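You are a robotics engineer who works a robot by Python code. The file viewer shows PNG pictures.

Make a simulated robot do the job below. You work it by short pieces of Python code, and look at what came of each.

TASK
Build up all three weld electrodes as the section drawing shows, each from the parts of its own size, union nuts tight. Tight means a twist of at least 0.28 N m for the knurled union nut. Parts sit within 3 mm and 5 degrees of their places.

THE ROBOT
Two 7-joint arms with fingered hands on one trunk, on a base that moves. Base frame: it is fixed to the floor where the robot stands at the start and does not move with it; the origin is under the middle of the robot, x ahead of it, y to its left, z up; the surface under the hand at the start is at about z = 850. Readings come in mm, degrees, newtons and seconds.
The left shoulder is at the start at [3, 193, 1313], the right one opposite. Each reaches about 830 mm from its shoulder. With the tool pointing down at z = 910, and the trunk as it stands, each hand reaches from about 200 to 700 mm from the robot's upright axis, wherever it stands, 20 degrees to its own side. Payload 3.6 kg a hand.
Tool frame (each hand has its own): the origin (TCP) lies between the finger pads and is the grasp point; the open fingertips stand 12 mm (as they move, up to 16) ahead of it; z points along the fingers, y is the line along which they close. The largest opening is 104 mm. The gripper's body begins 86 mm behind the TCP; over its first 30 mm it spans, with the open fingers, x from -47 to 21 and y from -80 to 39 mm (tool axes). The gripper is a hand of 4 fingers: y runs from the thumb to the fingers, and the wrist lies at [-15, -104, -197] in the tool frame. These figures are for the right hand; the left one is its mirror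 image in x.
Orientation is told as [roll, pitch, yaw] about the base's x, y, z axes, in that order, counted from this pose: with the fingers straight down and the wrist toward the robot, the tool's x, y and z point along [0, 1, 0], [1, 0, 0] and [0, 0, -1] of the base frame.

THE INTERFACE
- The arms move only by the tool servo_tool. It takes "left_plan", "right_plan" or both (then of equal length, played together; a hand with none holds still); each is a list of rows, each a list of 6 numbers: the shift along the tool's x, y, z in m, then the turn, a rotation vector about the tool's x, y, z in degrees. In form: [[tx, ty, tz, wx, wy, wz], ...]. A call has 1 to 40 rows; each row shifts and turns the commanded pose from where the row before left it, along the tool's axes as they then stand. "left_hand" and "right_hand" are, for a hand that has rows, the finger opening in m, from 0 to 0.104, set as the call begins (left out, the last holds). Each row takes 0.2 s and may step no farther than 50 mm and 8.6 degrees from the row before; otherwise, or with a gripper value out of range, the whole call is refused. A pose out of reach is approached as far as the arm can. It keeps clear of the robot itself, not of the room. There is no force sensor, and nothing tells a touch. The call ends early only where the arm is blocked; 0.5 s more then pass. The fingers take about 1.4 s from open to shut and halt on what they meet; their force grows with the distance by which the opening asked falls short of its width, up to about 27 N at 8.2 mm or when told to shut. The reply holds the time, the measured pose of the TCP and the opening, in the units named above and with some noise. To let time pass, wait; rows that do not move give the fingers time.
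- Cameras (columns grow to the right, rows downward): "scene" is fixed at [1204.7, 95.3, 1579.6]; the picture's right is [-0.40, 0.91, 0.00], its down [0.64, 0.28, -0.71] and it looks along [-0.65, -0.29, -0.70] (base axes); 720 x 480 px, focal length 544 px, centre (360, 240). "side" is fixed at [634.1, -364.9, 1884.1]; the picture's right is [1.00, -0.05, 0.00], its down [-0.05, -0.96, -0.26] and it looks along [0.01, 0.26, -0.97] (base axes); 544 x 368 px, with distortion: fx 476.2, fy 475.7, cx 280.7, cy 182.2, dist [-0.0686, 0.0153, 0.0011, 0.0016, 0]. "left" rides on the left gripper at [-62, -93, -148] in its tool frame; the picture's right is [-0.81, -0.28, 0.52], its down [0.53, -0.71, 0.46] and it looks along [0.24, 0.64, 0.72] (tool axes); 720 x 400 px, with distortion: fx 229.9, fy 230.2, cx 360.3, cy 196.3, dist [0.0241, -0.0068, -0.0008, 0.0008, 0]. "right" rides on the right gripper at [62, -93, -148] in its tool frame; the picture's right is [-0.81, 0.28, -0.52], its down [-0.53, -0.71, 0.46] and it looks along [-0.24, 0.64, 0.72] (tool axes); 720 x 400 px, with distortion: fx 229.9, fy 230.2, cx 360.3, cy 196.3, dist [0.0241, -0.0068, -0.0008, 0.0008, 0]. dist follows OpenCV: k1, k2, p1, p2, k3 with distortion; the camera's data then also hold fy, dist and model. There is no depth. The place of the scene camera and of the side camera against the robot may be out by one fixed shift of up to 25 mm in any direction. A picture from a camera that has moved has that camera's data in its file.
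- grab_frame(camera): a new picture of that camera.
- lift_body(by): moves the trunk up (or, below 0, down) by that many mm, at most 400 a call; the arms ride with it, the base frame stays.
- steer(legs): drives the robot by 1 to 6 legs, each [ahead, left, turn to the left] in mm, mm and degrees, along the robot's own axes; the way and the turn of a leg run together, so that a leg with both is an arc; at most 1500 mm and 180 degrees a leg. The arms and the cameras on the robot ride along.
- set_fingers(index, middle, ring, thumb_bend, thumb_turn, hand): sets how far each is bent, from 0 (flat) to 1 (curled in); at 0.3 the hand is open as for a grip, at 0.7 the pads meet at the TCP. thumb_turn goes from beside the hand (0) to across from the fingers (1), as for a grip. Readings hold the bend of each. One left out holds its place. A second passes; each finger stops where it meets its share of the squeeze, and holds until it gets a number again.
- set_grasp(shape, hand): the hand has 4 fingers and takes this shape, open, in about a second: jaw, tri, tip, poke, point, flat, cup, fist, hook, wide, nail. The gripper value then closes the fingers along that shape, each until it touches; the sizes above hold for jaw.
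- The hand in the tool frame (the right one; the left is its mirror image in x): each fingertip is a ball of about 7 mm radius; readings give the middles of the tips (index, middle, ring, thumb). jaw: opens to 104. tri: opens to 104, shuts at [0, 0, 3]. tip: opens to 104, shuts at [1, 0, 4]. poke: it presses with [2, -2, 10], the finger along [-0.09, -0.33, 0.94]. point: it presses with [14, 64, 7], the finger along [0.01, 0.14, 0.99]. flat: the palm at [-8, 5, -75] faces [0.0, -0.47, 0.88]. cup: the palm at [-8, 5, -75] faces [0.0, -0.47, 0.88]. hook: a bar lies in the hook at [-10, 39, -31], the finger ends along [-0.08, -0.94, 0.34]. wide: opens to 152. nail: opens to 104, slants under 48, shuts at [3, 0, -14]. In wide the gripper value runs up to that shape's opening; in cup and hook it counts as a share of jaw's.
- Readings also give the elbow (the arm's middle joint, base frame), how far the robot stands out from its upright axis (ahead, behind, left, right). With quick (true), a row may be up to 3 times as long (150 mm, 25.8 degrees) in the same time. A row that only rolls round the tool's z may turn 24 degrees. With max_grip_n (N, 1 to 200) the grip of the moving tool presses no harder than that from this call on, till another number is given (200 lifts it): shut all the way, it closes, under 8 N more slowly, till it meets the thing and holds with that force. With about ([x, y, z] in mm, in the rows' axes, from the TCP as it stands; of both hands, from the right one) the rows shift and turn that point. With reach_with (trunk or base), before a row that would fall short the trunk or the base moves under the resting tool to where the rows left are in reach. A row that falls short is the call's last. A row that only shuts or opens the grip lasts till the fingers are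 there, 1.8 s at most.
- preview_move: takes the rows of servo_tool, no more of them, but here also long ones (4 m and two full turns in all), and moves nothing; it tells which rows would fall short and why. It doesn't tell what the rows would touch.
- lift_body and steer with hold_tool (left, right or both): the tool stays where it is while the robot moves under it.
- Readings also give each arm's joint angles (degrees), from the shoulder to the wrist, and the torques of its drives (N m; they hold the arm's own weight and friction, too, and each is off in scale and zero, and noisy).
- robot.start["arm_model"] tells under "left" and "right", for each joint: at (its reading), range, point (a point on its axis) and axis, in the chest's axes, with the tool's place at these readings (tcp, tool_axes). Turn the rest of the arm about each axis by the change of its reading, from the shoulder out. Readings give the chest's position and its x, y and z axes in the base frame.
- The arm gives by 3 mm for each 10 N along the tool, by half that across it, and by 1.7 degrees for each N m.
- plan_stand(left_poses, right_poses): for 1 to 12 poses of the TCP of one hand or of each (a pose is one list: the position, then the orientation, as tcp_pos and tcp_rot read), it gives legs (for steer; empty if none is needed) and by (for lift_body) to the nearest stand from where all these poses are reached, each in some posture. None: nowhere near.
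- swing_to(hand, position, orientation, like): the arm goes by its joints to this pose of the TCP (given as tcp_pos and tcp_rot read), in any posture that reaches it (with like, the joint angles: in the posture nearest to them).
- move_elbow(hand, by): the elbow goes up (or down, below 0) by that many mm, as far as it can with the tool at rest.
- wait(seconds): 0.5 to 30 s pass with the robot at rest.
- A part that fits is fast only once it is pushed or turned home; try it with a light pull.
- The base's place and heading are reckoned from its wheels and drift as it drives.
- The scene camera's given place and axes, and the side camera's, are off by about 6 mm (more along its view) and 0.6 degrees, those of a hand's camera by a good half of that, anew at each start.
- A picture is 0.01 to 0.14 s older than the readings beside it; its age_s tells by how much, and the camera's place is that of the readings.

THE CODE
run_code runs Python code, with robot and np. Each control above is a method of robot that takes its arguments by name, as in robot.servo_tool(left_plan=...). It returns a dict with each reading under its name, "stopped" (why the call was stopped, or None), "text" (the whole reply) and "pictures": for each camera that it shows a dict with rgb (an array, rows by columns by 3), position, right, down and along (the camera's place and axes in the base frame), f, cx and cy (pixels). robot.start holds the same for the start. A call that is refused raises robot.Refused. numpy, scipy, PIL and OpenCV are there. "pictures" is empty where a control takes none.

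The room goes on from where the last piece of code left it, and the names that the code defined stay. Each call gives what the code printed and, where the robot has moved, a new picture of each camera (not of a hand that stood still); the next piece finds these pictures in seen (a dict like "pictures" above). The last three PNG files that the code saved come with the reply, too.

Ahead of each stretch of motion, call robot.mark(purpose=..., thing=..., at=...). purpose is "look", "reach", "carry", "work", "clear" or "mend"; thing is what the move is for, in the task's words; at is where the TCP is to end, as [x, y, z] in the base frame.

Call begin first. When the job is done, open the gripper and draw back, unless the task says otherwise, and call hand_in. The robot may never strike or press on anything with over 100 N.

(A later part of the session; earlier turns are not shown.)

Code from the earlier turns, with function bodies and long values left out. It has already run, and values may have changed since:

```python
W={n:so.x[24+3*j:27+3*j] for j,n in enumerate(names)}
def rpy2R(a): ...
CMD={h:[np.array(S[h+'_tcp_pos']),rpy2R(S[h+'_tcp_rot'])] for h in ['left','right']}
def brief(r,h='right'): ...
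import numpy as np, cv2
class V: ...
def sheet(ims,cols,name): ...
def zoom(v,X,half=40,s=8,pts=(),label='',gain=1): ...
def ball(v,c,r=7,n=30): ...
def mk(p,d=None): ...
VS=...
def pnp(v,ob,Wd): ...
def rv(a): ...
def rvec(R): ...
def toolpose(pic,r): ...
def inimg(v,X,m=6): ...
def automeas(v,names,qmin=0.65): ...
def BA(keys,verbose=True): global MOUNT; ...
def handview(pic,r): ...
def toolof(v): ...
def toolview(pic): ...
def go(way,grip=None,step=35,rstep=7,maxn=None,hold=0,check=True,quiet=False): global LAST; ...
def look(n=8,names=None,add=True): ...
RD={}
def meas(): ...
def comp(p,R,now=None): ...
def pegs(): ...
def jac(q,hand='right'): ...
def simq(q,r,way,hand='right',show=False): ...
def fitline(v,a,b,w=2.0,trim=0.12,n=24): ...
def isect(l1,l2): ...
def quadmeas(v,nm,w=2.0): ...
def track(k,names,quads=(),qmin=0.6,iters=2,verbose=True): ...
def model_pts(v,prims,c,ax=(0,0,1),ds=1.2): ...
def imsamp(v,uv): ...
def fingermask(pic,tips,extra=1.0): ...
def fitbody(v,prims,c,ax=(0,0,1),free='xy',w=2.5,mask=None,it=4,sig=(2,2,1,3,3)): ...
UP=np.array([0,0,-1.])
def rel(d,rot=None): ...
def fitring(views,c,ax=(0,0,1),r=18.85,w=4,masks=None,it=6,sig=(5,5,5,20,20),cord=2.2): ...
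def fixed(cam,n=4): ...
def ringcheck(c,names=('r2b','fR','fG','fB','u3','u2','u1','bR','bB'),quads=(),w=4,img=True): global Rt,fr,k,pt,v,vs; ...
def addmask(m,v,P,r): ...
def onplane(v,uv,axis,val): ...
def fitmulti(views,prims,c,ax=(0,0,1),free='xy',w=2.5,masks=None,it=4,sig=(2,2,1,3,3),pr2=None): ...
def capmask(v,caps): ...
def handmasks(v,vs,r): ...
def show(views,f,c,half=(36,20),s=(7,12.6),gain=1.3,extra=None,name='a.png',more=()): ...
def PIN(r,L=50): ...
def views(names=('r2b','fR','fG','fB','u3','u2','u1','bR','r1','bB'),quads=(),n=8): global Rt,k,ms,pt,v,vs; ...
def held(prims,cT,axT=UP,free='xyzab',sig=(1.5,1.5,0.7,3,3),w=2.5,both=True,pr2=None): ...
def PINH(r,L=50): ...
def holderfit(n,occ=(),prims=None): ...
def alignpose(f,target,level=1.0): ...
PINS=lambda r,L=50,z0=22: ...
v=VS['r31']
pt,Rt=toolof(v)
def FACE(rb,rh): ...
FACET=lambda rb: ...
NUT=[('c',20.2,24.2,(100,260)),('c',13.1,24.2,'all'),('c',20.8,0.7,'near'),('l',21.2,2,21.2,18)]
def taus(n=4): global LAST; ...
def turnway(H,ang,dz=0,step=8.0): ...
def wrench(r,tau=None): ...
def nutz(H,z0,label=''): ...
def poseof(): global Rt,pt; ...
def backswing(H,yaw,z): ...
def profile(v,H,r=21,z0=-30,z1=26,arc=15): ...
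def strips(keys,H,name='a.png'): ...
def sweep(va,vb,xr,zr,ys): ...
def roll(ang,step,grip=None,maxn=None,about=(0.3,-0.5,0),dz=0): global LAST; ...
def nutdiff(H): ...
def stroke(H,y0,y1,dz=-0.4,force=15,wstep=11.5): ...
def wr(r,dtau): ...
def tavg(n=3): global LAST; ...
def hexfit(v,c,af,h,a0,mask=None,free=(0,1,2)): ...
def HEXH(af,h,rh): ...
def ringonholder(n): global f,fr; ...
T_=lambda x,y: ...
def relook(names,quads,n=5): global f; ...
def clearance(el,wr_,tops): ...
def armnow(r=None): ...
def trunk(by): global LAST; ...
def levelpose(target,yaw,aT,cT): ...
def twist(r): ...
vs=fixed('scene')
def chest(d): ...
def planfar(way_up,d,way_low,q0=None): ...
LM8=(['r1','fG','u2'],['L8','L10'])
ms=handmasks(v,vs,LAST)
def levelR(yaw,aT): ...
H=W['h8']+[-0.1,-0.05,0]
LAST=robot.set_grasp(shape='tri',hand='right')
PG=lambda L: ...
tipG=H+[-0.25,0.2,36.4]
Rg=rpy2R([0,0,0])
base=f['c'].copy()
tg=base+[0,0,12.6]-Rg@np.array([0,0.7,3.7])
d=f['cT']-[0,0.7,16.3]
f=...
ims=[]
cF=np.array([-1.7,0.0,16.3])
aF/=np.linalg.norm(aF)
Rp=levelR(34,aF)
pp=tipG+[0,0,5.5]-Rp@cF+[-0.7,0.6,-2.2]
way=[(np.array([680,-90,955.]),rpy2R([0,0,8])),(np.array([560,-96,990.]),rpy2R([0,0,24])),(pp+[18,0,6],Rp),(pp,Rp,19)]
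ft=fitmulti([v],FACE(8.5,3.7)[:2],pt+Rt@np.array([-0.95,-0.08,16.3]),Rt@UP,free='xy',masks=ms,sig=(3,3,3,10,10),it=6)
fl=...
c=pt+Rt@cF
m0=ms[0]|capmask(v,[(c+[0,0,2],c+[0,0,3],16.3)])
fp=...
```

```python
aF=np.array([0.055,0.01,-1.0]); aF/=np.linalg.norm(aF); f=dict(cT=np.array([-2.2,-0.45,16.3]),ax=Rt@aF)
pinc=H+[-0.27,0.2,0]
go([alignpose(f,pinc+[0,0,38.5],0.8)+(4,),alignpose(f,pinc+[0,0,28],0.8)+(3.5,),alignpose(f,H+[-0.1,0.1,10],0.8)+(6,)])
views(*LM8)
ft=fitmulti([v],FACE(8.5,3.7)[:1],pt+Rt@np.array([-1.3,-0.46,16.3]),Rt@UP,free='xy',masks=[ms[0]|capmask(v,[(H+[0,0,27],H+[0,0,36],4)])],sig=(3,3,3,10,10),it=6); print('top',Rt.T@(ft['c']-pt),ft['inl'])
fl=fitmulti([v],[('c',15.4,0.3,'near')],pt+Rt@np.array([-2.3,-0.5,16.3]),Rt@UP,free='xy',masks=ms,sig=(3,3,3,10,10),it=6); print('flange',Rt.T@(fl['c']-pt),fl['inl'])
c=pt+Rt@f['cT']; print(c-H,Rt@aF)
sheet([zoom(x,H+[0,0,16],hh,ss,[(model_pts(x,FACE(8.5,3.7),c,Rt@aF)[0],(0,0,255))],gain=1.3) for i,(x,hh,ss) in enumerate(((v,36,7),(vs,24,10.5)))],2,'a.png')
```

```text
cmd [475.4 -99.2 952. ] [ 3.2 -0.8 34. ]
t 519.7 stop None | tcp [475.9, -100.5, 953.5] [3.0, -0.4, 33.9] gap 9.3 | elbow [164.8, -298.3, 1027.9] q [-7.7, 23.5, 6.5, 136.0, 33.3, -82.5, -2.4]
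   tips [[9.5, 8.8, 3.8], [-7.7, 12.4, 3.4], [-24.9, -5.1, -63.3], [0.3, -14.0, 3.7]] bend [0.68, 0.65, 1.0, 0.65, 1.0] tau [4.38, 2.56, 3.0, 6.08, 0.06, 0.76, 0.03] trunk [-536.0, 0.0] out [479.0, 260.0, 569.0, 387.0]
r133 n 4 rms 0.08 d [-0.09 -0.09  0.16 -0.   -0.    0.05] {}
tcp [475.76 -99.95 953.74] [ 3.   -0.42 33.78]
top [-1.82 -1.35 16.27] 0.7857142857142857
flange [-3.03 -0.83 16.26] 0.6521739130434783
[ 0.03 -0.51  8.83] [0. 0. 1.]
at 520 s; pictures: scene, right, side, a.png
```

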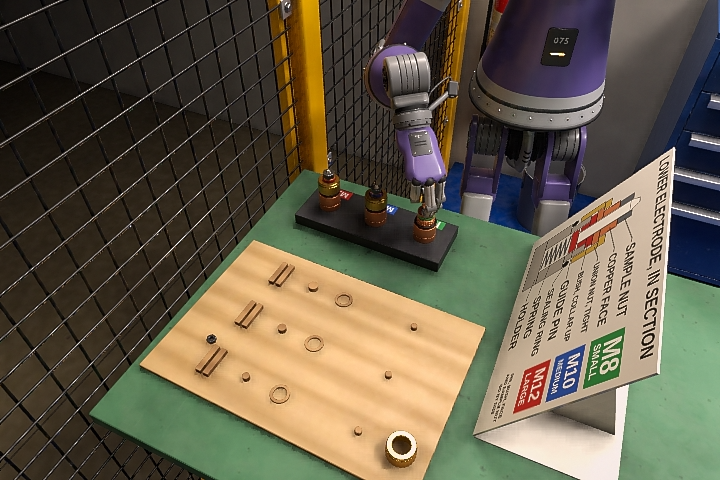

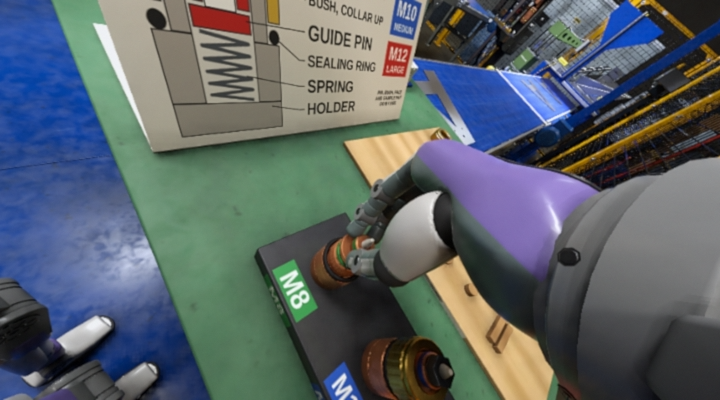

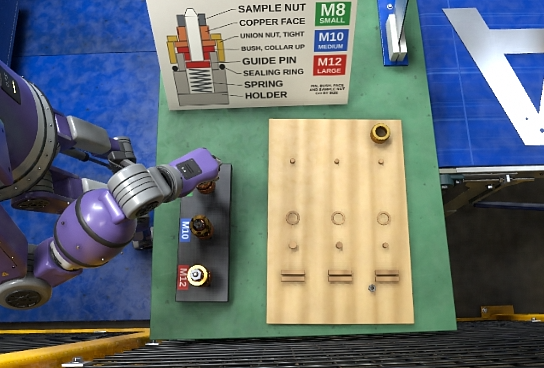

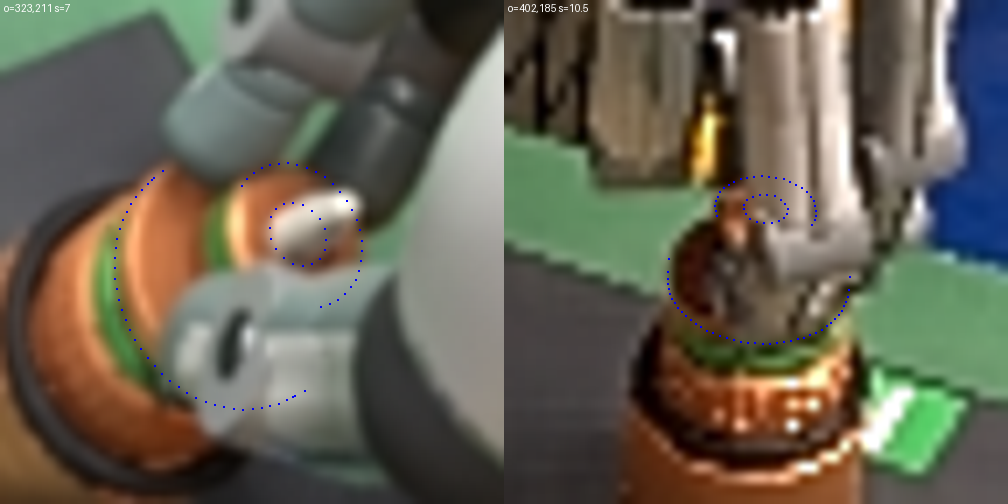

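```python
f=dict(cT=np.array([-2.55,-0.75,16.3]),ax=np.array([0,0,1.]))
go([alignpose(f,H+[0,0.1,5.6],0)+(2,)],quiet=True)
robot.mark(purpose='clear',thing='copper face M8',at=[484,-99,986])
go([],grip=30,hold=1,check=False,quiet=True)
pc,Rc=CMD['right']
go([(pc+[0,0,28],Rc,14),(pc+[9,0,36],rpy2R([0,0,29]),14)])
views(*LM8)
g=fitmulti([v,vs],FACE(8.5,3.7)[:1]+FACE(8.5,3.7)[2:],H+[0,0,5],free='xyz',masks=[ms[0]|capmask(v,[(H+[0,0,24],H+[0,0,36],4)]),ms[1]],pr2=FACET(8.5)); print(g['c']-H,g['n'],g['inl'])
show([v,vs],g,g['c']+[0,0,4],half=(36,22),s=(7,11))
sd=fixed('side',4); fu=fitmulti([vs,sd],NUT,W['u2']-[0,0,24],free='xy'); print(fu['c'],W['u2'])
for d in (75,88):
  for yaw in (6,14):
    print('==',d,yaw)
    o=planfar([([600,-72,995],[0,0,22]),([840,-4,1020],[0,0,yaw])],d,[([868,2,905],[0,0,yaw]),([872.7,3.6,874.8],[0,0,yaw]),([842,-4,930],[0,0,yaw])])
```

```text
cmd [484.4 -98.1 984.8] [ 0.  0. 29.]
t 523.4 stop None | tcp [482.6, -96.5, 986.3] [0.1, 0.5, 28.9] gap 27.6 | elbow [194.8, -288.9, 1027.5] q [-1.5, 23.8, 3.5, 140.1, 27.3, -91.7, 5.3]
   tips [[8.7, 21.7, 3.9], [-7.9, 21.8, 4.0], [-25.2, -6.8, -55.8], [1.4, -22.8, 3.2]] bend [0.58, 0.59, 0.95, 0.59, 1.0] tau [4.16, 2.56, 2.73, 5.76, -0.06, 0.71, 0.01] trunk [-536.0, 0.0] out [479.0, 260.0, 569.0, 387.0]
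r134 n 4 rms 0.08 d [ 0.77  0.15  0.87  0.01  0.14 -0.03] {}
tcp [484.71 -97.21 986.36] [-0.09  0.37 28.85]
[1.15 1.95 4.73] [55, 26] 0.6172839506172839
[873.67   3.63 859.03] [873.22   3.7  883.03]
== 75 6
[600 -72 995] q [ 20.  20.  -4. 119.  21. -92.   8.] elbow [ 295. -241. 1035.] wrist [ 509. -125. 1192.]
[ 840   -4 1020] q [ 70.   6. -12.  38.   6. -64.  13.] elbow [ 461. -113. 1196.] wrist [ 738.  -30. 1217.]
after trunk [ 71.   9. -11.  65.   6. -77.  15.] [ 478. -125. 1057.] [137.  57.  32.]
[868   2 905] q [ 76.   7. -12.  47.   5. -64.  14.] elbow [ 490. -110. 1079.] wrist [ 766.  -24. 1102.]
[873.   4. 875.] q [ 78.   6. -12.  38.   5. -57.  14.] elbow [ 493. -104. 1085.] wrist [ 770.  -22. 1072.]
[842  -4 930] q [ 71.   9. -11.  63.   6. -74.  15.] elbow [ 476. -124. 1054.] wrist [ 740.  -30. 1127.]
[[161.0, 85.0, 53.0], [170.0, 94.0, 59.0], [136.0, 55.0, 30.0]]
== 75 14
[600 -72 995] q [ 20.  20.  -4. 119.  21. -92.   8.] elbow [ 295. -241. 1035.] wrist [ 509. -125. 1192.]
[ 840   -4 1020] q [ 70.   7. -12.  37.  13. -62.   3.] elbow [ 463. -119. 1199.] wrist [ 742.  -44. 1217.]
after trunk [ 71.  11. -11.  64.  12. -76.   6.] [ 480. -133. 1059.] [130.  54.  37.]
[868   2 905] q [ 77.   8. -11.  46.  12. -63.   4.] elbow [ 493. -118. 1081.] wrist [ 770.  -38. 1102.]
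[873.   4. 875.] q [ 78.   7. -12.  37.  12. -55.   3.] elbow [ 495. -110. 1088.] wrist [ 775.  -36. 1072.]
[842  -4 930] q [ 71.  10. -11.  62.  12. -73.   6.] elbow [ 478. -133. 1056.] wrist [ 744.  -44. 1127.]
[[156.0, 83.0, 56.0], [166.0, 93.0, 63.0], [129.0, 52.0, 34.0]]
== 88 6
[600 -72 995] q [ 20.  20.  -4. 119.  21. -92.   8.] elbow [ 295. -241. 1035.] wrist [ 509. -125. 1192.]
[ 840   -4 1020] q [ 70.   6. -12.  38.   6. -64.  13.] elbow [ 461. -113. 1196.] wrist [ 738.  -30. 1217.]
after trunk [ 72.   9. -11.  67.   6. -78.  15.] [ 480. -125. 1039.] [129.  44.  16.]
[868   2 905] q [ 77.   7. -11.  51.   5. -68.  14.] elbow [ 493. -112. 1061.] wrist [ 766.  -24. 1102.]
[873.   4. 875.] q [ 77.   7. -12.  44.   5. -61.  14.] elbow [ 494. -107. 1064.] wrist [ 770.  -22. 1072.]
[842  -4 930] q [ 72.   9. -11.  66.   6. -77.  15.] elbow [ 480. -125. 1040.] wrist [ 740.  -30. 1127.]
[[151.0, 70.0, 36.0], [157.0, 76.0, 38.0], [129.0, 45.0, 17.0]]
== 88 14
[600 -72 995] q [ 20.  20.  -4. 119.  21. -92.   8.] elbow [ 295. -241. 1035.] wrist [ 509. -125. 1192.]
[ 840   -4 1020] q [ 70.   7. -12.  37.  13. -62.   3.] elbow [ 463. -119. 1199.] wrist [ 742.  -44. 1217.]
after trunk [ 72.  11. -11.  66.  12. -77.   6.] [ 482. -134. 1041.] [121.  39.  21.]
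[868   2 905] q [ 77.   9. -11.  50.  12. -66.   4.] elbow [ 495. -120. 1064.] wrist [ 770.  -38. 1102.]
[873.   4. 875.] q [ 78.   8. -11.  43.  12. -60.   4.] elbow [ 496. -114. 1066.] wrist [ 775.  -36. 1072.]
[842  -4 930] q [ 72.  11. -11.  65.  12. -76.   6.] elbow [ 483. -134. 1042.] wrist [ 744.  -44. 1127.]
[[146.0, 68.0, 40.0], [152.0, 73.0, 42.0], [123.0, 41.0, 22.0]]
at 523 s; pictures: scene, right, side, a.png
```

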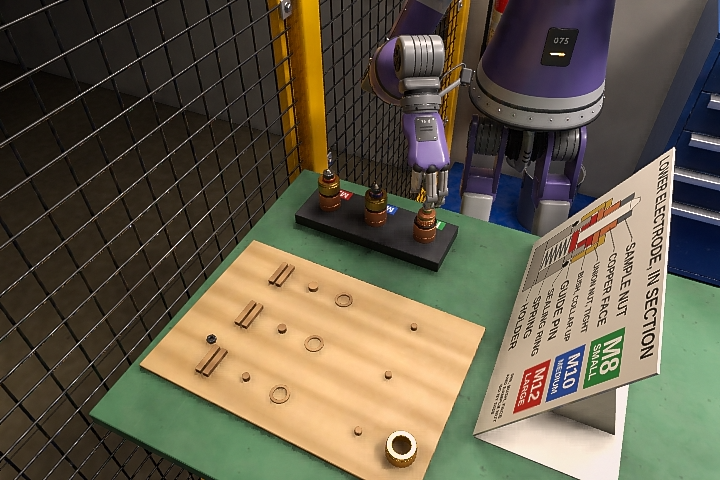

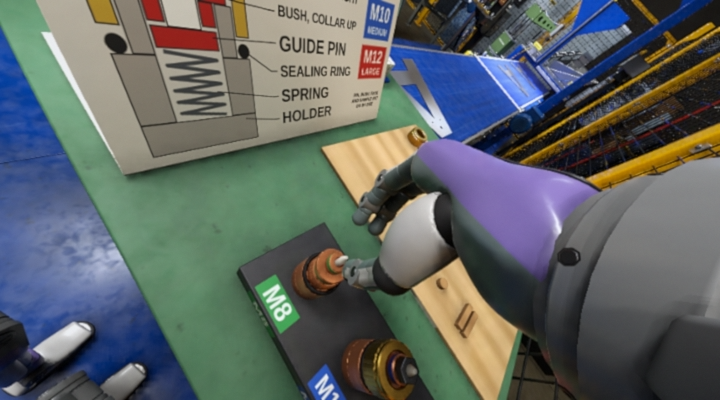

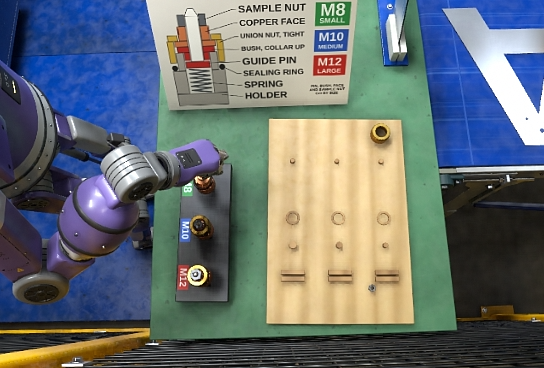

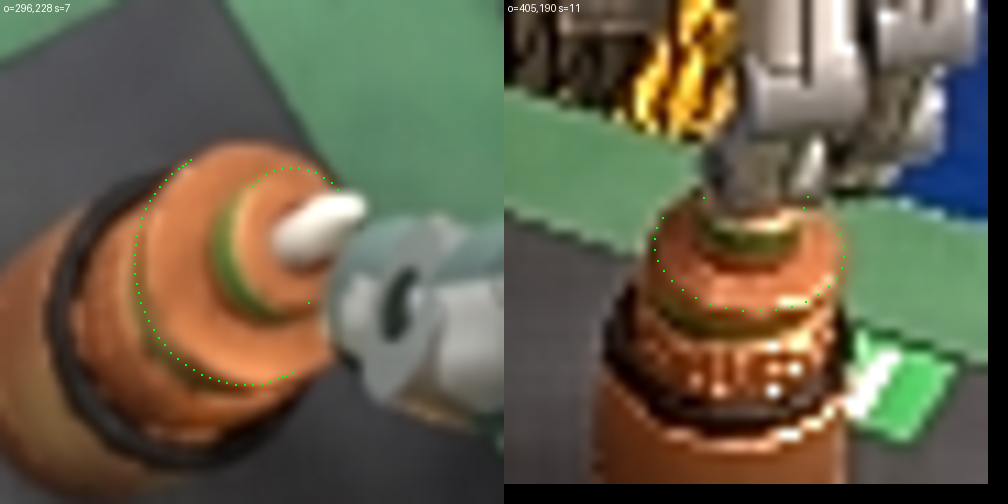

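```python
mp=ms[0]|capmask(v,[(H+[1,1,24],H+[1,1,36],4.5)])
fh=holderfit('h8',[(H+[1,1,7],H+[1,1,8],17)],[('c',21,-50,'near'),('l',21,-48,21,-20),('c',21,-16.3,(-60,60))])
frr=fitring([v],H+[0,0,-13.8],w=2,masks=[ms[0]|capmask(v,[(H+[0,0,-10],H+[0,0,8],16.5)])],sig=(2,2,0.1,0.1,0.1)); print('ring',frr['c']-H)
for nm,pr in (('boss',[('c',8.5,17,(70,290)),('c',8.5,5.2,(-80,80))]),('flange top',[('c',15.4,5,(100,170)),('c',15.4,5,(190,260))]),('all',[('c',8.5,17,(70,290)),('c',8.5,5.2,(-80,80)),('c',15.4,5,(95,265))])):
    g=fitmulti([v],pr,H+[0.5,1,5],free='xy',masks=[mp],sig=(3,3,3,1,1),it=6); print(nm,g['c']-H,g['n'],g['inl'])
fp=fitmulti([v],[('c',3.1,35.4,(-70,70)),('l',3.1,36,3.1,43),('l',3.1,44.5,1.6,49.5),('c',1.5,50,'far')],H+[0.5,1,-13.4],free='xy',masks=ms,sig=(3,3,1,4,4)); print('pin',fp['c']-H,fp['n'],fp['inl'])
g2=fitmulti([vs],[('c',15.4,4.8,(-110,110)),('c',8.5,5.2,(-80,80))],H+[0.5,1,5],free='xy',masks=[ms[1]],sig=(3,3,3,1,1)); print('scene face',g2['c']-H)
g3=fitmulti([vs],[('c',21,-16.3,(-80,80)),('l',21,-48,21,-20),('c',21,-50,'near')],H,free='xy',sig=(3,3,3,1,1)); print('scene holder',g3['c']-H)
sheet([zoom(v,H+[0,0,0],38,9,[(g['P'][0],(0,255,0)),(fh['P'][0],(255,0,0)),(fp['P'][0],(255,0,255)),(model_pts(v,[('c',15.4,5,'all'),('c',8.5,17,'all')],fh['c']+[0,0,5])[0],(0,0,255))],gain=1.3)],1,'a.png')
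```

```text
holder fit-map [ 0.25 -0.27  0.  ] [121] 0.82 tool [ 0.73 -8.59 57.9 ]
ring [ -0.33  -0.39 -13.81]
boss [0.96 1.55 5.  ] [30] 0.7333333333333333
flange top [1.03 1.42 5.  ] [14] 0.9285714285714286
all [0.96 1.5  5.  ] [48] 0.7916666666666666
pin [  0.89   1.66 -13.4 ] [20] 0.85
scene face [1.16 1.43 5.  ]
scene holder [-0.96 -0.53  0.  ]
at 523 s; pictures: a.png
```

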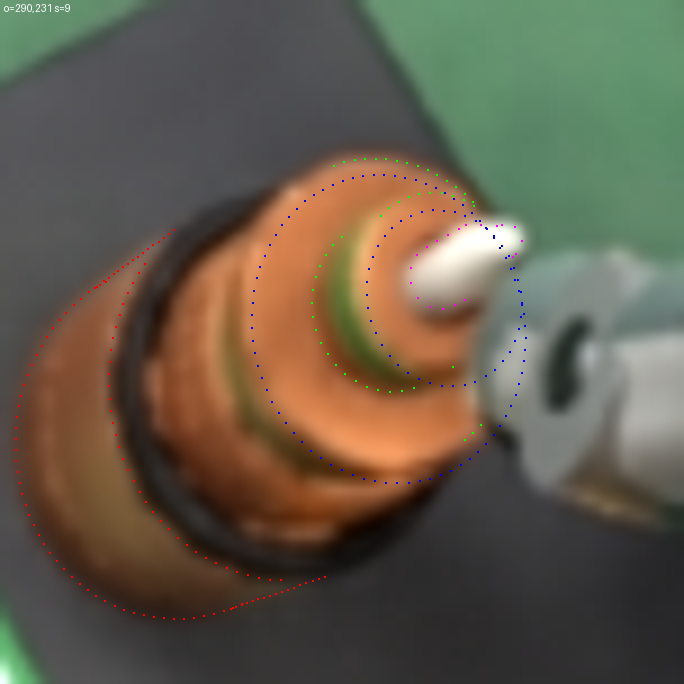

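```python
faceG=H+[0.8,1.6,0]
base=np.array([873.4,3.7,859.0]); Rg=rpy2R([0,0,10]); tg=base+[0,0,12.3]-Rg@np.array([0,0.5,3.5])
robot.mark(purpose='reach',thing='union nut',at=np.round(tg).tolist())
go([(np.array([600,-72,998.]),rpy2R([0,0,22])),(np.array([838,-4,1020.]),Rg)],grip=58,step=42)
trunk(-76)
go([(tg+[-4,-1,28],Rg,26)])
views(['u2'],[]); armnow()
f=fitmulti([v,vs],NUT,base,masks=ms,free='xy'); print(f['c'],f['n'],f['inl'],'tool',Rt.T@(f['c']-pt))
f1=fitmulti([v],NUT,base,masks=ms,free='xy'); print(f1['c'],f1['n'],f1['inl'],'tool',Rt.T@(f1['c']-pt))
show([v,vs],f,f['c']+[0,0,12],half=(50,30),s=(5,8.3))
```

```text
cmd [ 838.   -4. 1020.] [ 0.  0. 10.]
t 525.7 stop None | tcp [836.8, -4.8, 1018.5] [-0.1, 0.5, 10.0] gap 57.3 | elbow [461.7, -119.2, 1196.8] q [69.8, 7.3, -14.1, 37.7, 10.7, -63.3, 8.7]
   tips [[8.9, 36.3, 3.7], [-8.1, 36.4, 4.2], [-25.2, -6.8, -55.8], [0.6, -37.1, 3.2]] bend [0.48, 0.47, 0.95, 0.48, 1.0] tau [19.26, 0.46, 1.67, 6.73, -0.13, 0.7, 0.0] trunk [-536.0, 0.0] out [752.0, 260.0, 569.0, 291.0]
t 527.2 stop None | tcp [839.0, -4.0, 945.6] [-0.1, 0.2, 9.8] gap 57.3 | elbow [478.9, -126.4, 1053.0] q [71.4, 9.0, -9.4, 65.6, 7.8, -77.6, 9.7]
   tips [[8.9, 36.3, 3.7], [-8.1, 36.4, 4.2], [-25.2, -6.8, -55.8], [0.6, -37.1, 3.2]] bend [0.48, 0.47, 0.95, 0.48, 1.0] tau [17.35, -0.57, 1.51, 6.6, -0.04, 0.74, -0.07] trunk [-460.0, 76.0] out [753.0, 260.0, 556.0, 297.0]
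shoulder [ 223. -149. 1233.] elbow [ 479. -125. 1054.] wrist [ 740.  -36. 1144.] pitch 21.9 clear [135.  55.  30.]
left [402.1, 586.8, 1081.6] [-13.8, 492.5, 1318.1]
cmd by preview [838.38  -4.64 944.08] guess [838.  -4. 944.]
cmd [868.9   2.6 902.8] [ 0.  0. 10.]
t 528.2 stop None | tcp [867.5, 2.0, 902.9] [-0.1, 0.5, 10.1] gap 57.3 | elbow [492.3, -114.9, 1079.4] q [77.2, 8.0, -12.5, 45.9, 9.4, -63.8, 9.3]
   tips [[8.9, 36.3, 3.7], [-8.1, 36.4, 4.2], [-25.2, -6.8, -55.8], [0.6, -37.1, 3.2]] bend [0.48, 0.47, 0.95, 0.48, 1.0] tau [18.23, 0.41, 1.88, 7.45, -0.17, 0.65, 0.04] trunk [-460.0, 76.0] out [784.0, 260.0, 556.0, 295.0]
no features
tcp [868.36   2.14 902.98] [-0.13  0.48 10.06]
shoulder [ 223. -149. 1233.] elbow [ 494. -114. 1080.] wrist [ 771.  -30. 1102.] pitch 21.9 clear [159.  84.  54.]
[872.44   3.01 859.  ] [185, 70] 0.6235294117647059 tool [ 0.25  4.54 43.94]
[872.47   2.96 859.  ] [185] 0.654054054054054 tool [ 0.19  4.56 43.94]
at 528 s; pictures: scene, right, left, side, a.png
```

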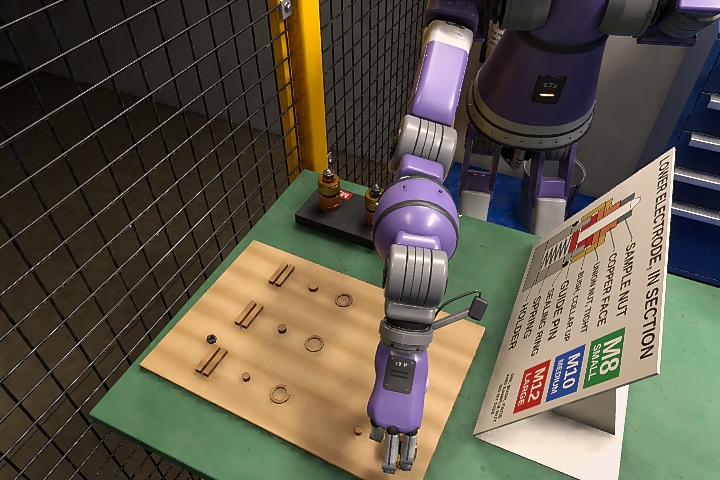

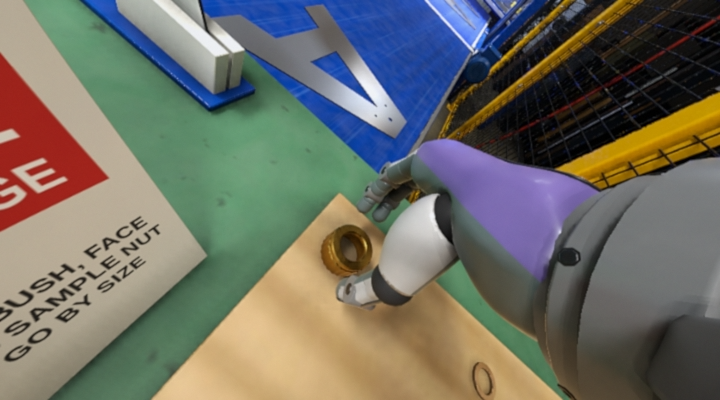

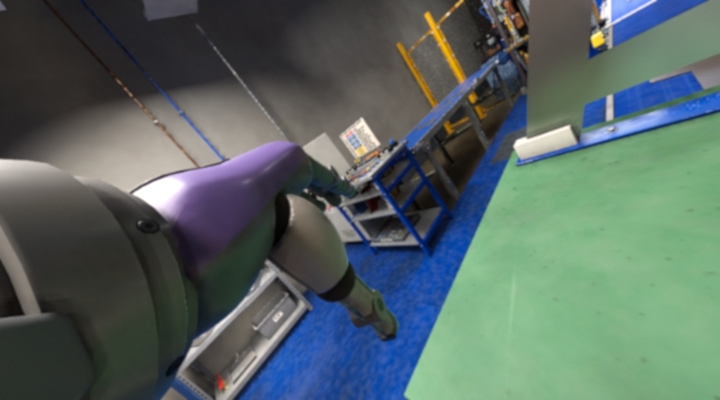

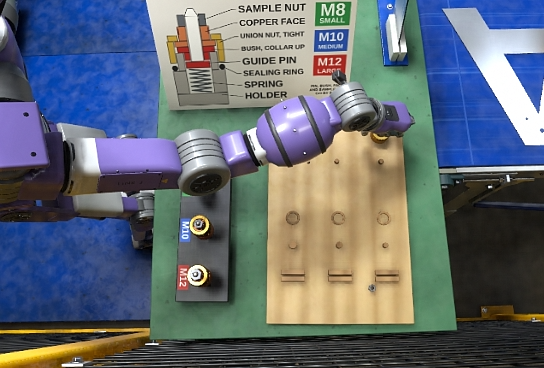

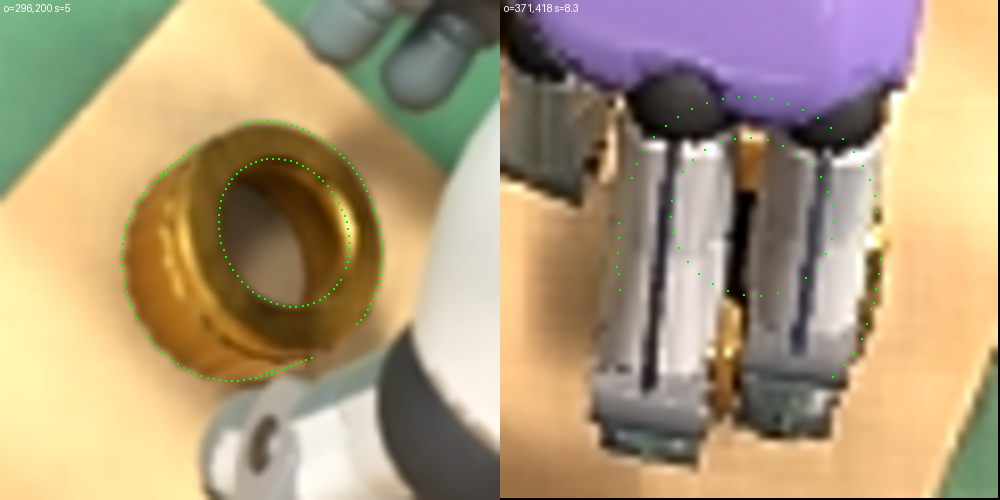

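```python
base=f1['c'].copy(); tg=base+[0,0,12.3]-Rg@np.array([0,0.3,3.5])
go([comp(tg+[0,0,14],Rg,(pt,Rt))+(15,),comp(tg+[0.4,0,0.5],Rg,(pt,Rt))+(14,)])
views([],[])
f=held(NUT,Rt.T@(base-pt),Rt.T@[0,0,1],free='xy',both=False)
d=f['cT']-[0,0.3,15.8]; print(d)
if np.abs(d).max()<2.5:
    go([rel(Rt@(d*0.8))],grip=0,maxn=12,hold=1,check=False)
    robot.mark(purpose='carry',thing='union nut',at=[476,-101,940])
    go([rel([0,0,14])+(14,),(np.array([840,-4,940.]),CMD['right'][1],26)])
    views([],[]); armnow()
    f=held(NUT,(0,0.3,15.8),UP,free='xyab',both=False,sig=(2,2,1,6,6))
sheet([zoom(x,f['c']+[0,0,12],hh,ss,[(f['P'][0],(0,255,0))],gain=1.3) for i,(x,hh,ss) in enumerate(((v,50,5),(vs,30,8.3)))],2,'a.png')
```

```text
cmd [873.1   3.4 875.1] [ 0.1 -0.5  9.9]
t 529.3 stop None | tcp [872.8, 2.3, 874.9] [0.0, 0.0, 10.0] gap 57.3 | elbow [494.4, -109.7, 1080.9] q [77.7, 7.3, -12.6, 39.0, 9.2, -57.0, 8.8]
   tips [[8.9, 36.3, 3.7], [-8.1, 36.4, 4.2], [-25.2, -6.8, -55.8], [0.6, -37.1, 3.2]] bend [0.48, 0.47, 0.95, 0.48, 1.0] tau [19.02, -0.73, 1.7, 6.75, -0.05, 0.73, -0.04] trunk [-460.0, 76.0] out [789.0, 260.0, 556.0, 292.0]
no features
tcp [873.43   2.58 875.  ] [-0.04 -0.06  9.96]
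held [873.46   3.23 859.  ] tool [ 0.65  0.13 16.  ] [-0.001, 0.001, -1.0] [147] 0.67
[ 0.65 -0.17  0.2 ]
cmd [872.9   3.9 875. ] [ 0.1 -0.5  9.9]
t 531.5 stop None | tcp [872.8, 2.6, 875.2] [0.0, 0.0, 10.0] gap 33.7 | elbow [494.4, -109.7, 1080.9] q [77.7, 7.3, -12.6, 39.1, 9.2, -57.2, 8.8]
   tips [[8.7, 22.9, 3.8], [-9.0, 23.3, 4.1], [-24.7, -6.3, -64.2], [0.3, -26.8, 3.8]] bend [0.57, 0.57, 1.0, 0.56, 1.0] tau [19.85, 0.37, 1.54, 7.0, -0.05, 0.74, -0.01] trunk [-460.0, 76.0] out [781.0, 260.0, 556.0, 292.0]
cmd [840.  -4. 940.] [ 0.1 -0.5  9.9]
t 532.9 stop None | tcp [841.3, -5.7, 939.4] [0.0, 0.0, 10.0] gap 33.5 | elbow [481.3, -144.5, 1056.2] q [71.8, 12.9, -16.0, 65.1, 13.2, -75.5, 13.8]
   tips [[8.7, 22.9, 3.8], [-9.0, 23.3, 4.1], [-26.9, -5.5, -64.7], [0.3, -26.8, 3.8]] bend [0.57, 0.57, 1.0, 0.56, 1.0] tau [18.82, 0.21, 3.0, 6.84, -0.03, 0.72, -0.1] trunk [-460.0, 76.0] out [747.0, 260.0, 556.0, 317.0]
no features
tcp [841.14  -5.79 939.67] [-0.06 -0.05  9.92]
shoulder [ 223. -149. 1233.] elbow [ 483. -143. 1058.] wrist [ 740.  -38. 1138.] pitch 21.9 clear [122.  48.  39.]
held [840.49  -5.75 923.87] tool [ 0.17 -0.64 15.8 ] [-0.012, 0.002, -1.0] [117] 0.80
at 533 s; pictures: scene, right, side, a.png
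```

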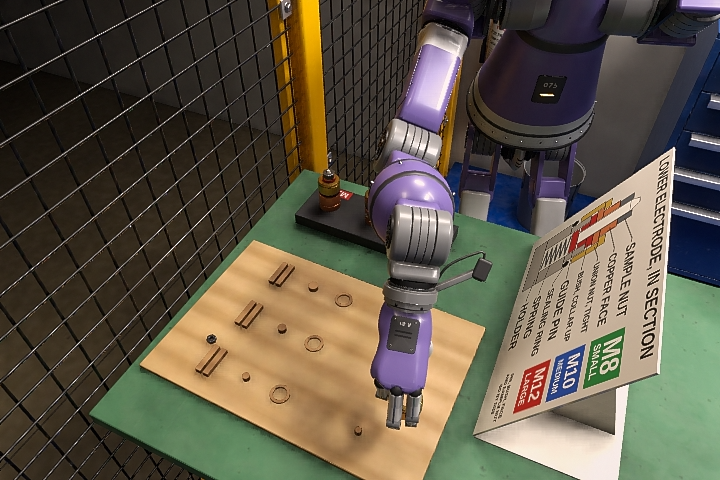

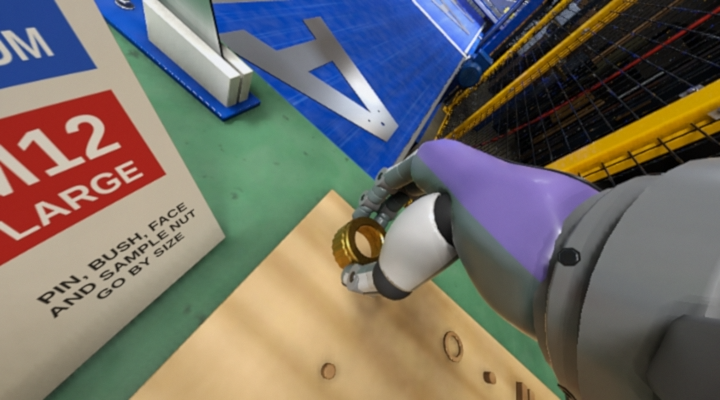

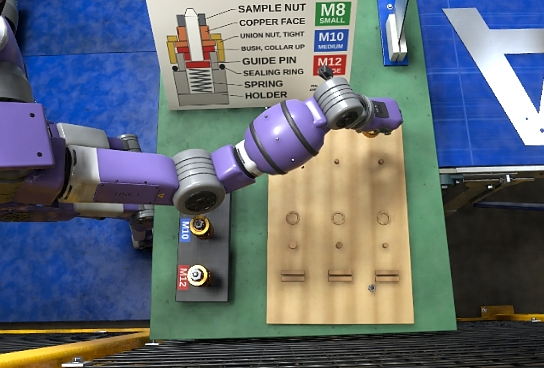

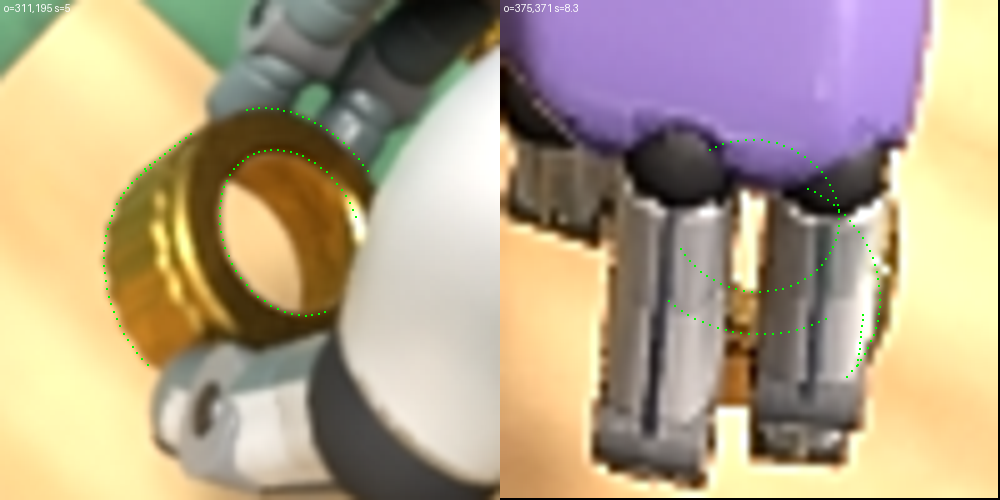

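```python
cTn=np.array([0.1,-0.6,15.8])
trunk(76)
for yaw in (36,48):
    Rp=rpy2R([0,0,yaw]); pp=np.r_[faceG[:2],H[2]+36.4+5]-Rp@cTn
    way=[(np.array([720,-36,1010.]),rpy2R([0,0,14])),(np.array([570,-78,1000.]),rpy2R([0,0,yaw-12])),(pp+[18,5,6],Rp),(pp,Rp),(pp-[0,0,46],rpy2R([0,0,yaw+10]))]
    o=simq(LAST['right_joint angles'],LAST,way,show=True)
ys=[58,40,20,0,-20,-40,-50,-60]
o=simq(o[-1][0],LAST,[(np.r_[H[:2],938],[0,0,y]) for y in ys])
for y,(q,e,w) in zip(ys,o): print(y,np.round(q),np.round(e),np.round(w))
```

```text
t 534.4 stop None | tcp [839.6, -5.7, 1011.8] [-0.1, 0.2, 9.9] gap 33.4 | elbow [461.8, -113.9, 1194.5] q [69.7, 6.5, -11.8, 36.5, 8.8, -61.9, 7.7]
   tips [[8.7, 22.9, 3.8], [-9.0, 23.3, 4.1], [-26.9, -5.5, -64.7], [0.3, -26.8, 3.8]] bend [0.57, 0.57, 1.0, 0.56, 1.0] tau [20.82, -0.12, 1.6, 7.3, -0.04, 0.73, 0.04] trunk [-536.0, 0.0] out [747.0, 260.0, 569.0, 288.0]
shoulder [ 176. -162. 1313.] elbow [ 462. -115. 1196.] wrist [ 741.  -37. 1210.] pitch 6.9 clear [234. 184. 169.]
left [405.1, 586.1, 1154.5] [-29.8, 501.3, 1355.1]
cmd by preview [ 840.77   -4.68 1016.24] guess [ 840.   -4. 1016.]
[ 720.  -36. 1010.] q [ 42.  14.  -9.  90.  13. -85.  10.] elbow [ 384. -178. 1079.] wrist [ 622.  -76. 1207.]
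[ 570.  -78. 1000.] q [ 16.  21.  -2. 125.  23. -94.   7.] elbow [ 275. -250. 1029.] wrist [ 481. -134. 1197.]
[496. -94. 992.] q [  1.  25.   5. 137.  34. -91.  -1.] elbow [ 212. -291. 1029.] wrist [ 420. -167. 1189.]
[478. -99. 986.] q [ -3.  25.   6. 140.  34. -90.  -2.] elbow [ 190. -297. 1030.] wrist [ 402. -172. 1183.]
[478. -99. 940.] q [ -7.  27.   5. 132.  40. -80. -14.] elbow [ 175. -310. 1036.] wrist [ 416. -184. 1137.]
[ 720.  -36. 1010.] q [ 42.  14.  -9.  90.  13. -85.  10.] elbow [ 384. -178. 1079.] wrist [ 622.  -76. 1207.]
[ 570.  -78. 1000.] q [ 16.  24.  -0. 123.  34. -92.  -3.] elbow [ 282. -265. 1036.] wrist [ 494. -151. 1197.]
[495. -94. 992.] q [  3.  28.   6. 134.  44. -90. -12.] elbow [ 222. -302. 1036.] wrist [ 437. -181. 1189.]
[477. -99. 986.] q [ -2.  27.   8. 137.  44. -89. -12.] elbow [ 201. -308. 1036.] wrist [ 419. -186. 1183.]
[477. -99. 940.] q [ -5.  29.   6. 128.  49. -81. -26.] elbow [ 190. -316. 1040.] wrist [ 435. -195. 1137.]
58 [ -5.  29.   6. 128.  49. -81. -26.] [ 187. -317. 1040.] [ 434. -197. 1135.]
40 [ -8.  21.   7. 133.  34. -81. -12.] [ 160. -287. 1026.] [ 406. -179. 1135.]
20 [ -9.  12.   4. 137.  14. -84.   2.] [ 138. -242. 1012.] [ 383. -151. 1135.]
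0 [ -9.   2.   1. 138.  -7. -87.  14.] [ 124. -188. 1005.] [ 372. -116. 1135.]
-20 [ -7.  -7.  -3. 136. -27. -90.  26.] [ 120. -134. 1006.] [ 373.  -79. 1135.]
-40 [ -4. -15.  -4. 132. -45. -93.  39.] [ 128.  -87. 1012.] [ 387.  -45. 1135.]
-50 [ -1. -19.  -4. 129. -52. -95.  46.] [ 136.  -66. 1017.] [ 398.  -30. 1135.]
-60 [  1. -22.  -3. 125. -58. -98.  53.] [ 146.  -48. 1023.] [ 411.  -18. 1135.]
at 534 s; pictures: scene, right, left, side
```

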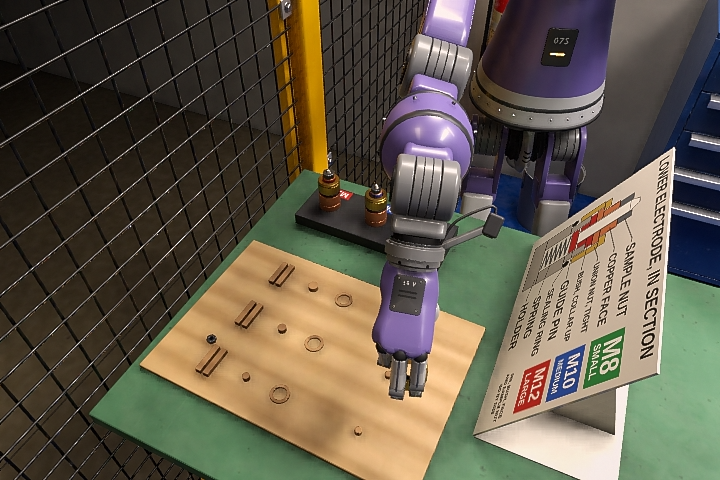

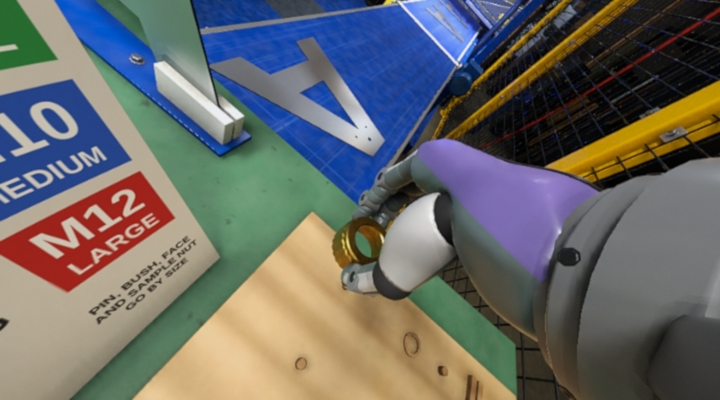

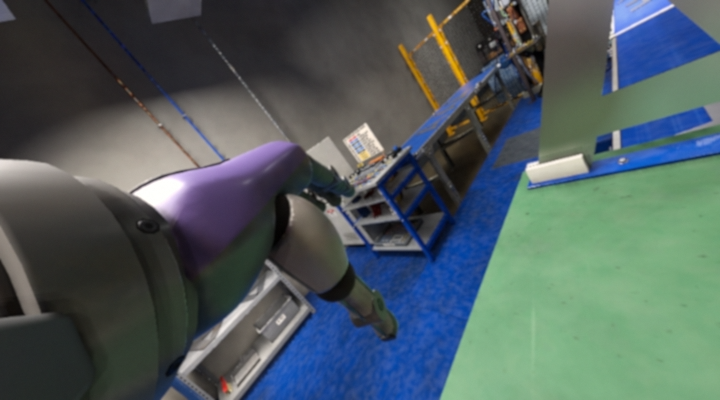

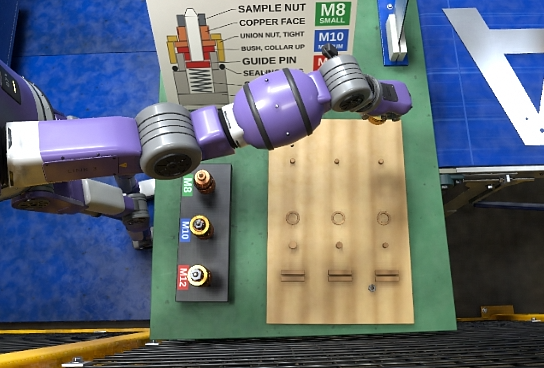

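```python
ys=[0,30,58,70,80,90,100,110,120]
o2=simq(o[3][0],LAST,[(np.r_[H[:2],938],[0,0,y]) for y in ys])
for y,(q,e,w) in zip(ys,o2): print(y,np.round(q),np.round(e),np.round(w))
yaw=50; Rp=rpy2R([0,0,yaw]); pp=np.r_[faceG[:2],H[2]+36.4+5]-Rp@cTn+[-0.4,0.4,-2]
go([(np.array([720,-36,1010.]),rpy2R([0,0,15])),(np.array([570,-78,1000.]),rpy2R([0,0,yaw-14])),(pp+[18,5,6],Rp),(pp,Rp,20)],step=40)
views([],['L8','L10'])
f=held(NUT,cTn,UP,free='xyab',sig=(2,2,1,6,6)); print('off',f['c']-H,f['ax'])
show([v,vs],f,f['c']+[0,0,0],half=(50,30),s=(5,8.3))
```

```text
0 [ -9.   2.   1. 138.  -7. -87.  14.] [ 124. -188. 1005.] [ 372. -116. 1135.]
30 [ -9.  17.   6. 136.  24. -82.  -5.] [ 148. -266. 1018.] [ 393. -166. 1135.]
58 [ -5.  29.   6. 128.  49. -81. -26.] [ 188. -318. 1041.] [ 434. -197. 1135.]
70 [ -2.  33.   5. 124.  59. -82. -36.] [ 208. -330. 1050.] [ 455. -204. 1135.]
80 [  1.  35.   2. 120.  65. -84. -45.] [ 226. -336. 1057.] [ 473. -206. 1135.]
90 [  5.  37.  -0. 117.  70. -87. -53.] [ 245. -339. 1063.] [ 491. -205. 1135.]
100 [  9.  38.  -4. 113.  74. -91. -61.] [ 263. -338. 1069.] [ 509. -201. 1135.]
110 [ 13.  39.  -7. 110.  78. -95. -69.] [ 281. -335. 1073.] [ 526. -194. 1135.]
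120 [  18.   39.  -11.  106.   80. -100.  -77.] [ 298. -329. 1077.] [ 541. -184. 1135.]
cmd [477.1 -98.3 983.7] [ 0.  0. 50.]
t 537.1 stop None | tcp [477.4, -100.6, 988.0] [0.2, 0.4, 50.1] gap 33.1 | elbow [210.1, -335.5, 1053.4] q [-1.8, 33.7, 5.4, 135.5, 48.0, -85.4, -9.7]
   tips [[7.6, 23.0, 4.2], [-7.8, 22.4, 3.7], [-26.9, -5.5, -64.7], [0.9, -27.1, 2.6]] bend [0.57, 0.57, 1.0, 0.56, 1.0] tau [5.76, 5.24, 3.91, 5.22, 0.27, 0.62, 0.04] trunk [-536.0, 0.0] out [479.0, 260.0, 569.0, 441.0]
r138 n 4 rms 0.12 d [-0.   -0.51  0.72  0.07  0.03  0.07] {}
tcp [478.49 -99.34 987.9 ] [ 0.15  0.28 50.07]
held [ 477.56 -100.06  972.1 ] tool [ 0.21 -1.07 15.8 ] [-0.001, 0.029, -1.0] [118, 57] 0.68
off [ 1.35  0.68 43.59] [0.02 0.02 1.  ]
at 537 s; pictures: scene, right, side, a.png
```

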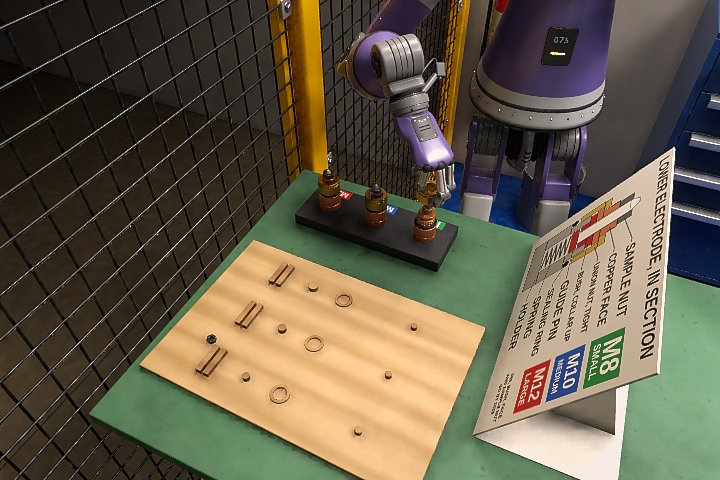

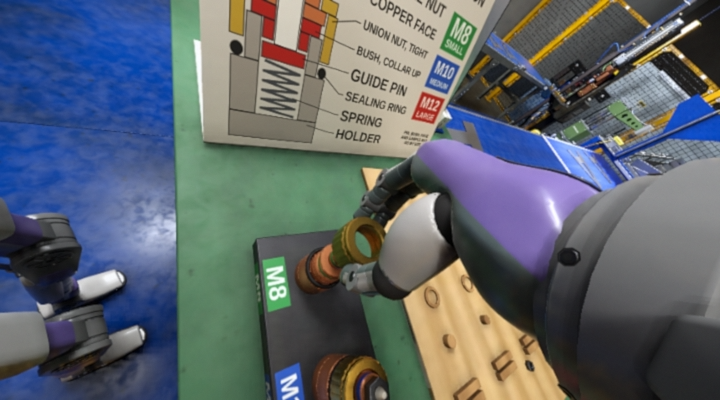

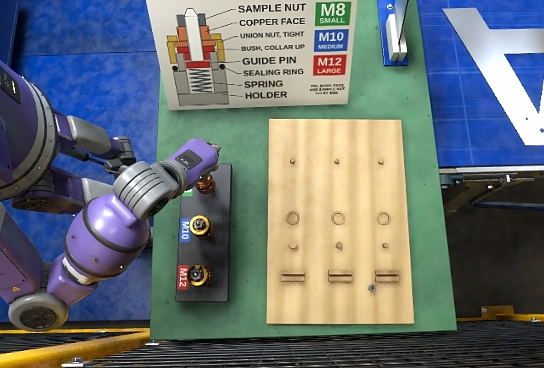

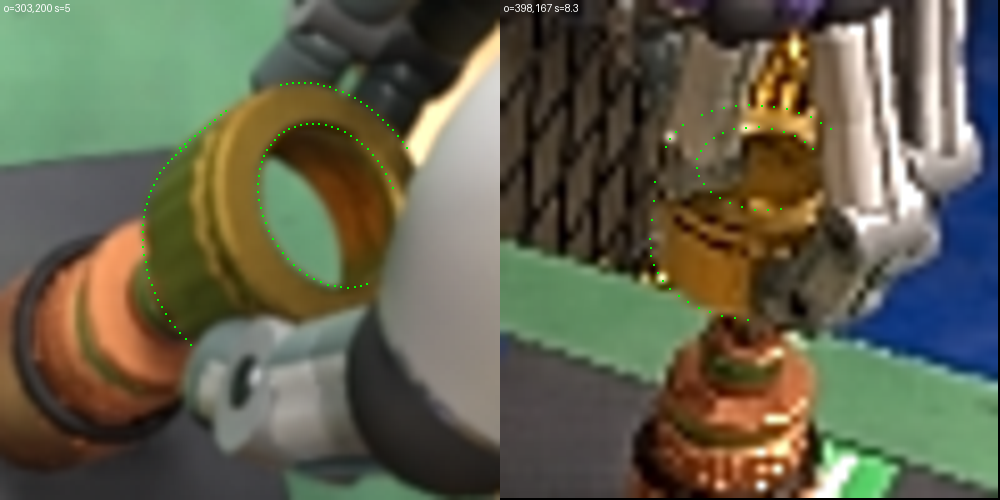

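```python
robot.mark(purpose='carry',thing='union nut',at=[476,-101,940])
LAST=robot.move_elbow(hand='right',by=-20); brief(LAST)
ys=[50,75,100,110,100,60,30,10,0]
o2=simq(LAST['right_joint angles'],LAST,[(np.r_[H[:2],z],[0,0,y]) for y,z in zip(ys,[988,970,957,940,940,940,940,940,940])])
for y,(q,e,w) in zip(ys,o2): print(y,np.round(q),np.round(e),np.round(w))
```

```text
t 537.7 stop None | tcp [476.3, -98.9, 986.4] [0.3, 0.4, 50.0] gap 33.1 | elbow [205.5, -307.0, 1036.0] q [-0.9, 27.5, 8.3, 135.5, 46.2, -90.3, -14.2]
   tips [[7.6, 23.0, 4.2], [-7.8, 22.4, 3.7], [-26.9, -5.5, -64.7], [0.9, -27.1, 2.6]] bend [0.57, 0.57, 1.0, 0.56, 1.0] tau [5.3, 4.75, 3.66, 5.72, 0.15, 0.65, -0.04] trunk [-536.0, 0.0] out [479.0, 260.0, 569.0, 409.0]
50 [ -2.  27.   9. 136.  46. -90. -15.] [ 201. -308. 1038.] [ 421. -190. 1185.]
75 [  2.  34.   6. 125.  63. -89. -38.] [ 228. -329. 1054.] [ 464. -206. 1167.]
100 [ 10.  37.  -2. 115.  75. -95. -59.] [ 266. -333. 1067.] [ 509. -201. 1154.]
110 [ 13.  38.  -6. 109.  77. -97. -69.] [ 279. -328. 1069.] [ 526. -194. 1137.]
100 [  9.  37.  -2. 113.  74. -93. -62.] [ 261. -331. 1064.] [ 509. -201. 1137.]
60 [ -4.  28.   7. 127.  51. -83. -29.] [ 189. -312. 1039.] [ 437. -199. 1137.]
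30 [ -9.  15.   7. 136.  24. -83.  -6.] [ 147. -259. 1017.] [ 393. -166. 1137.]
10 [ -9.   6.   3. 138.   3. -86.   6.] [ 128. -208. 1007.] [ 376. -134. 1137.]
0 [ -9.   1.   1. 138.  -8. -87.  13.] [ 123. -181. 1005.] [ 372. -116. 1137.]
at 538 s; pictures: scene, side
```

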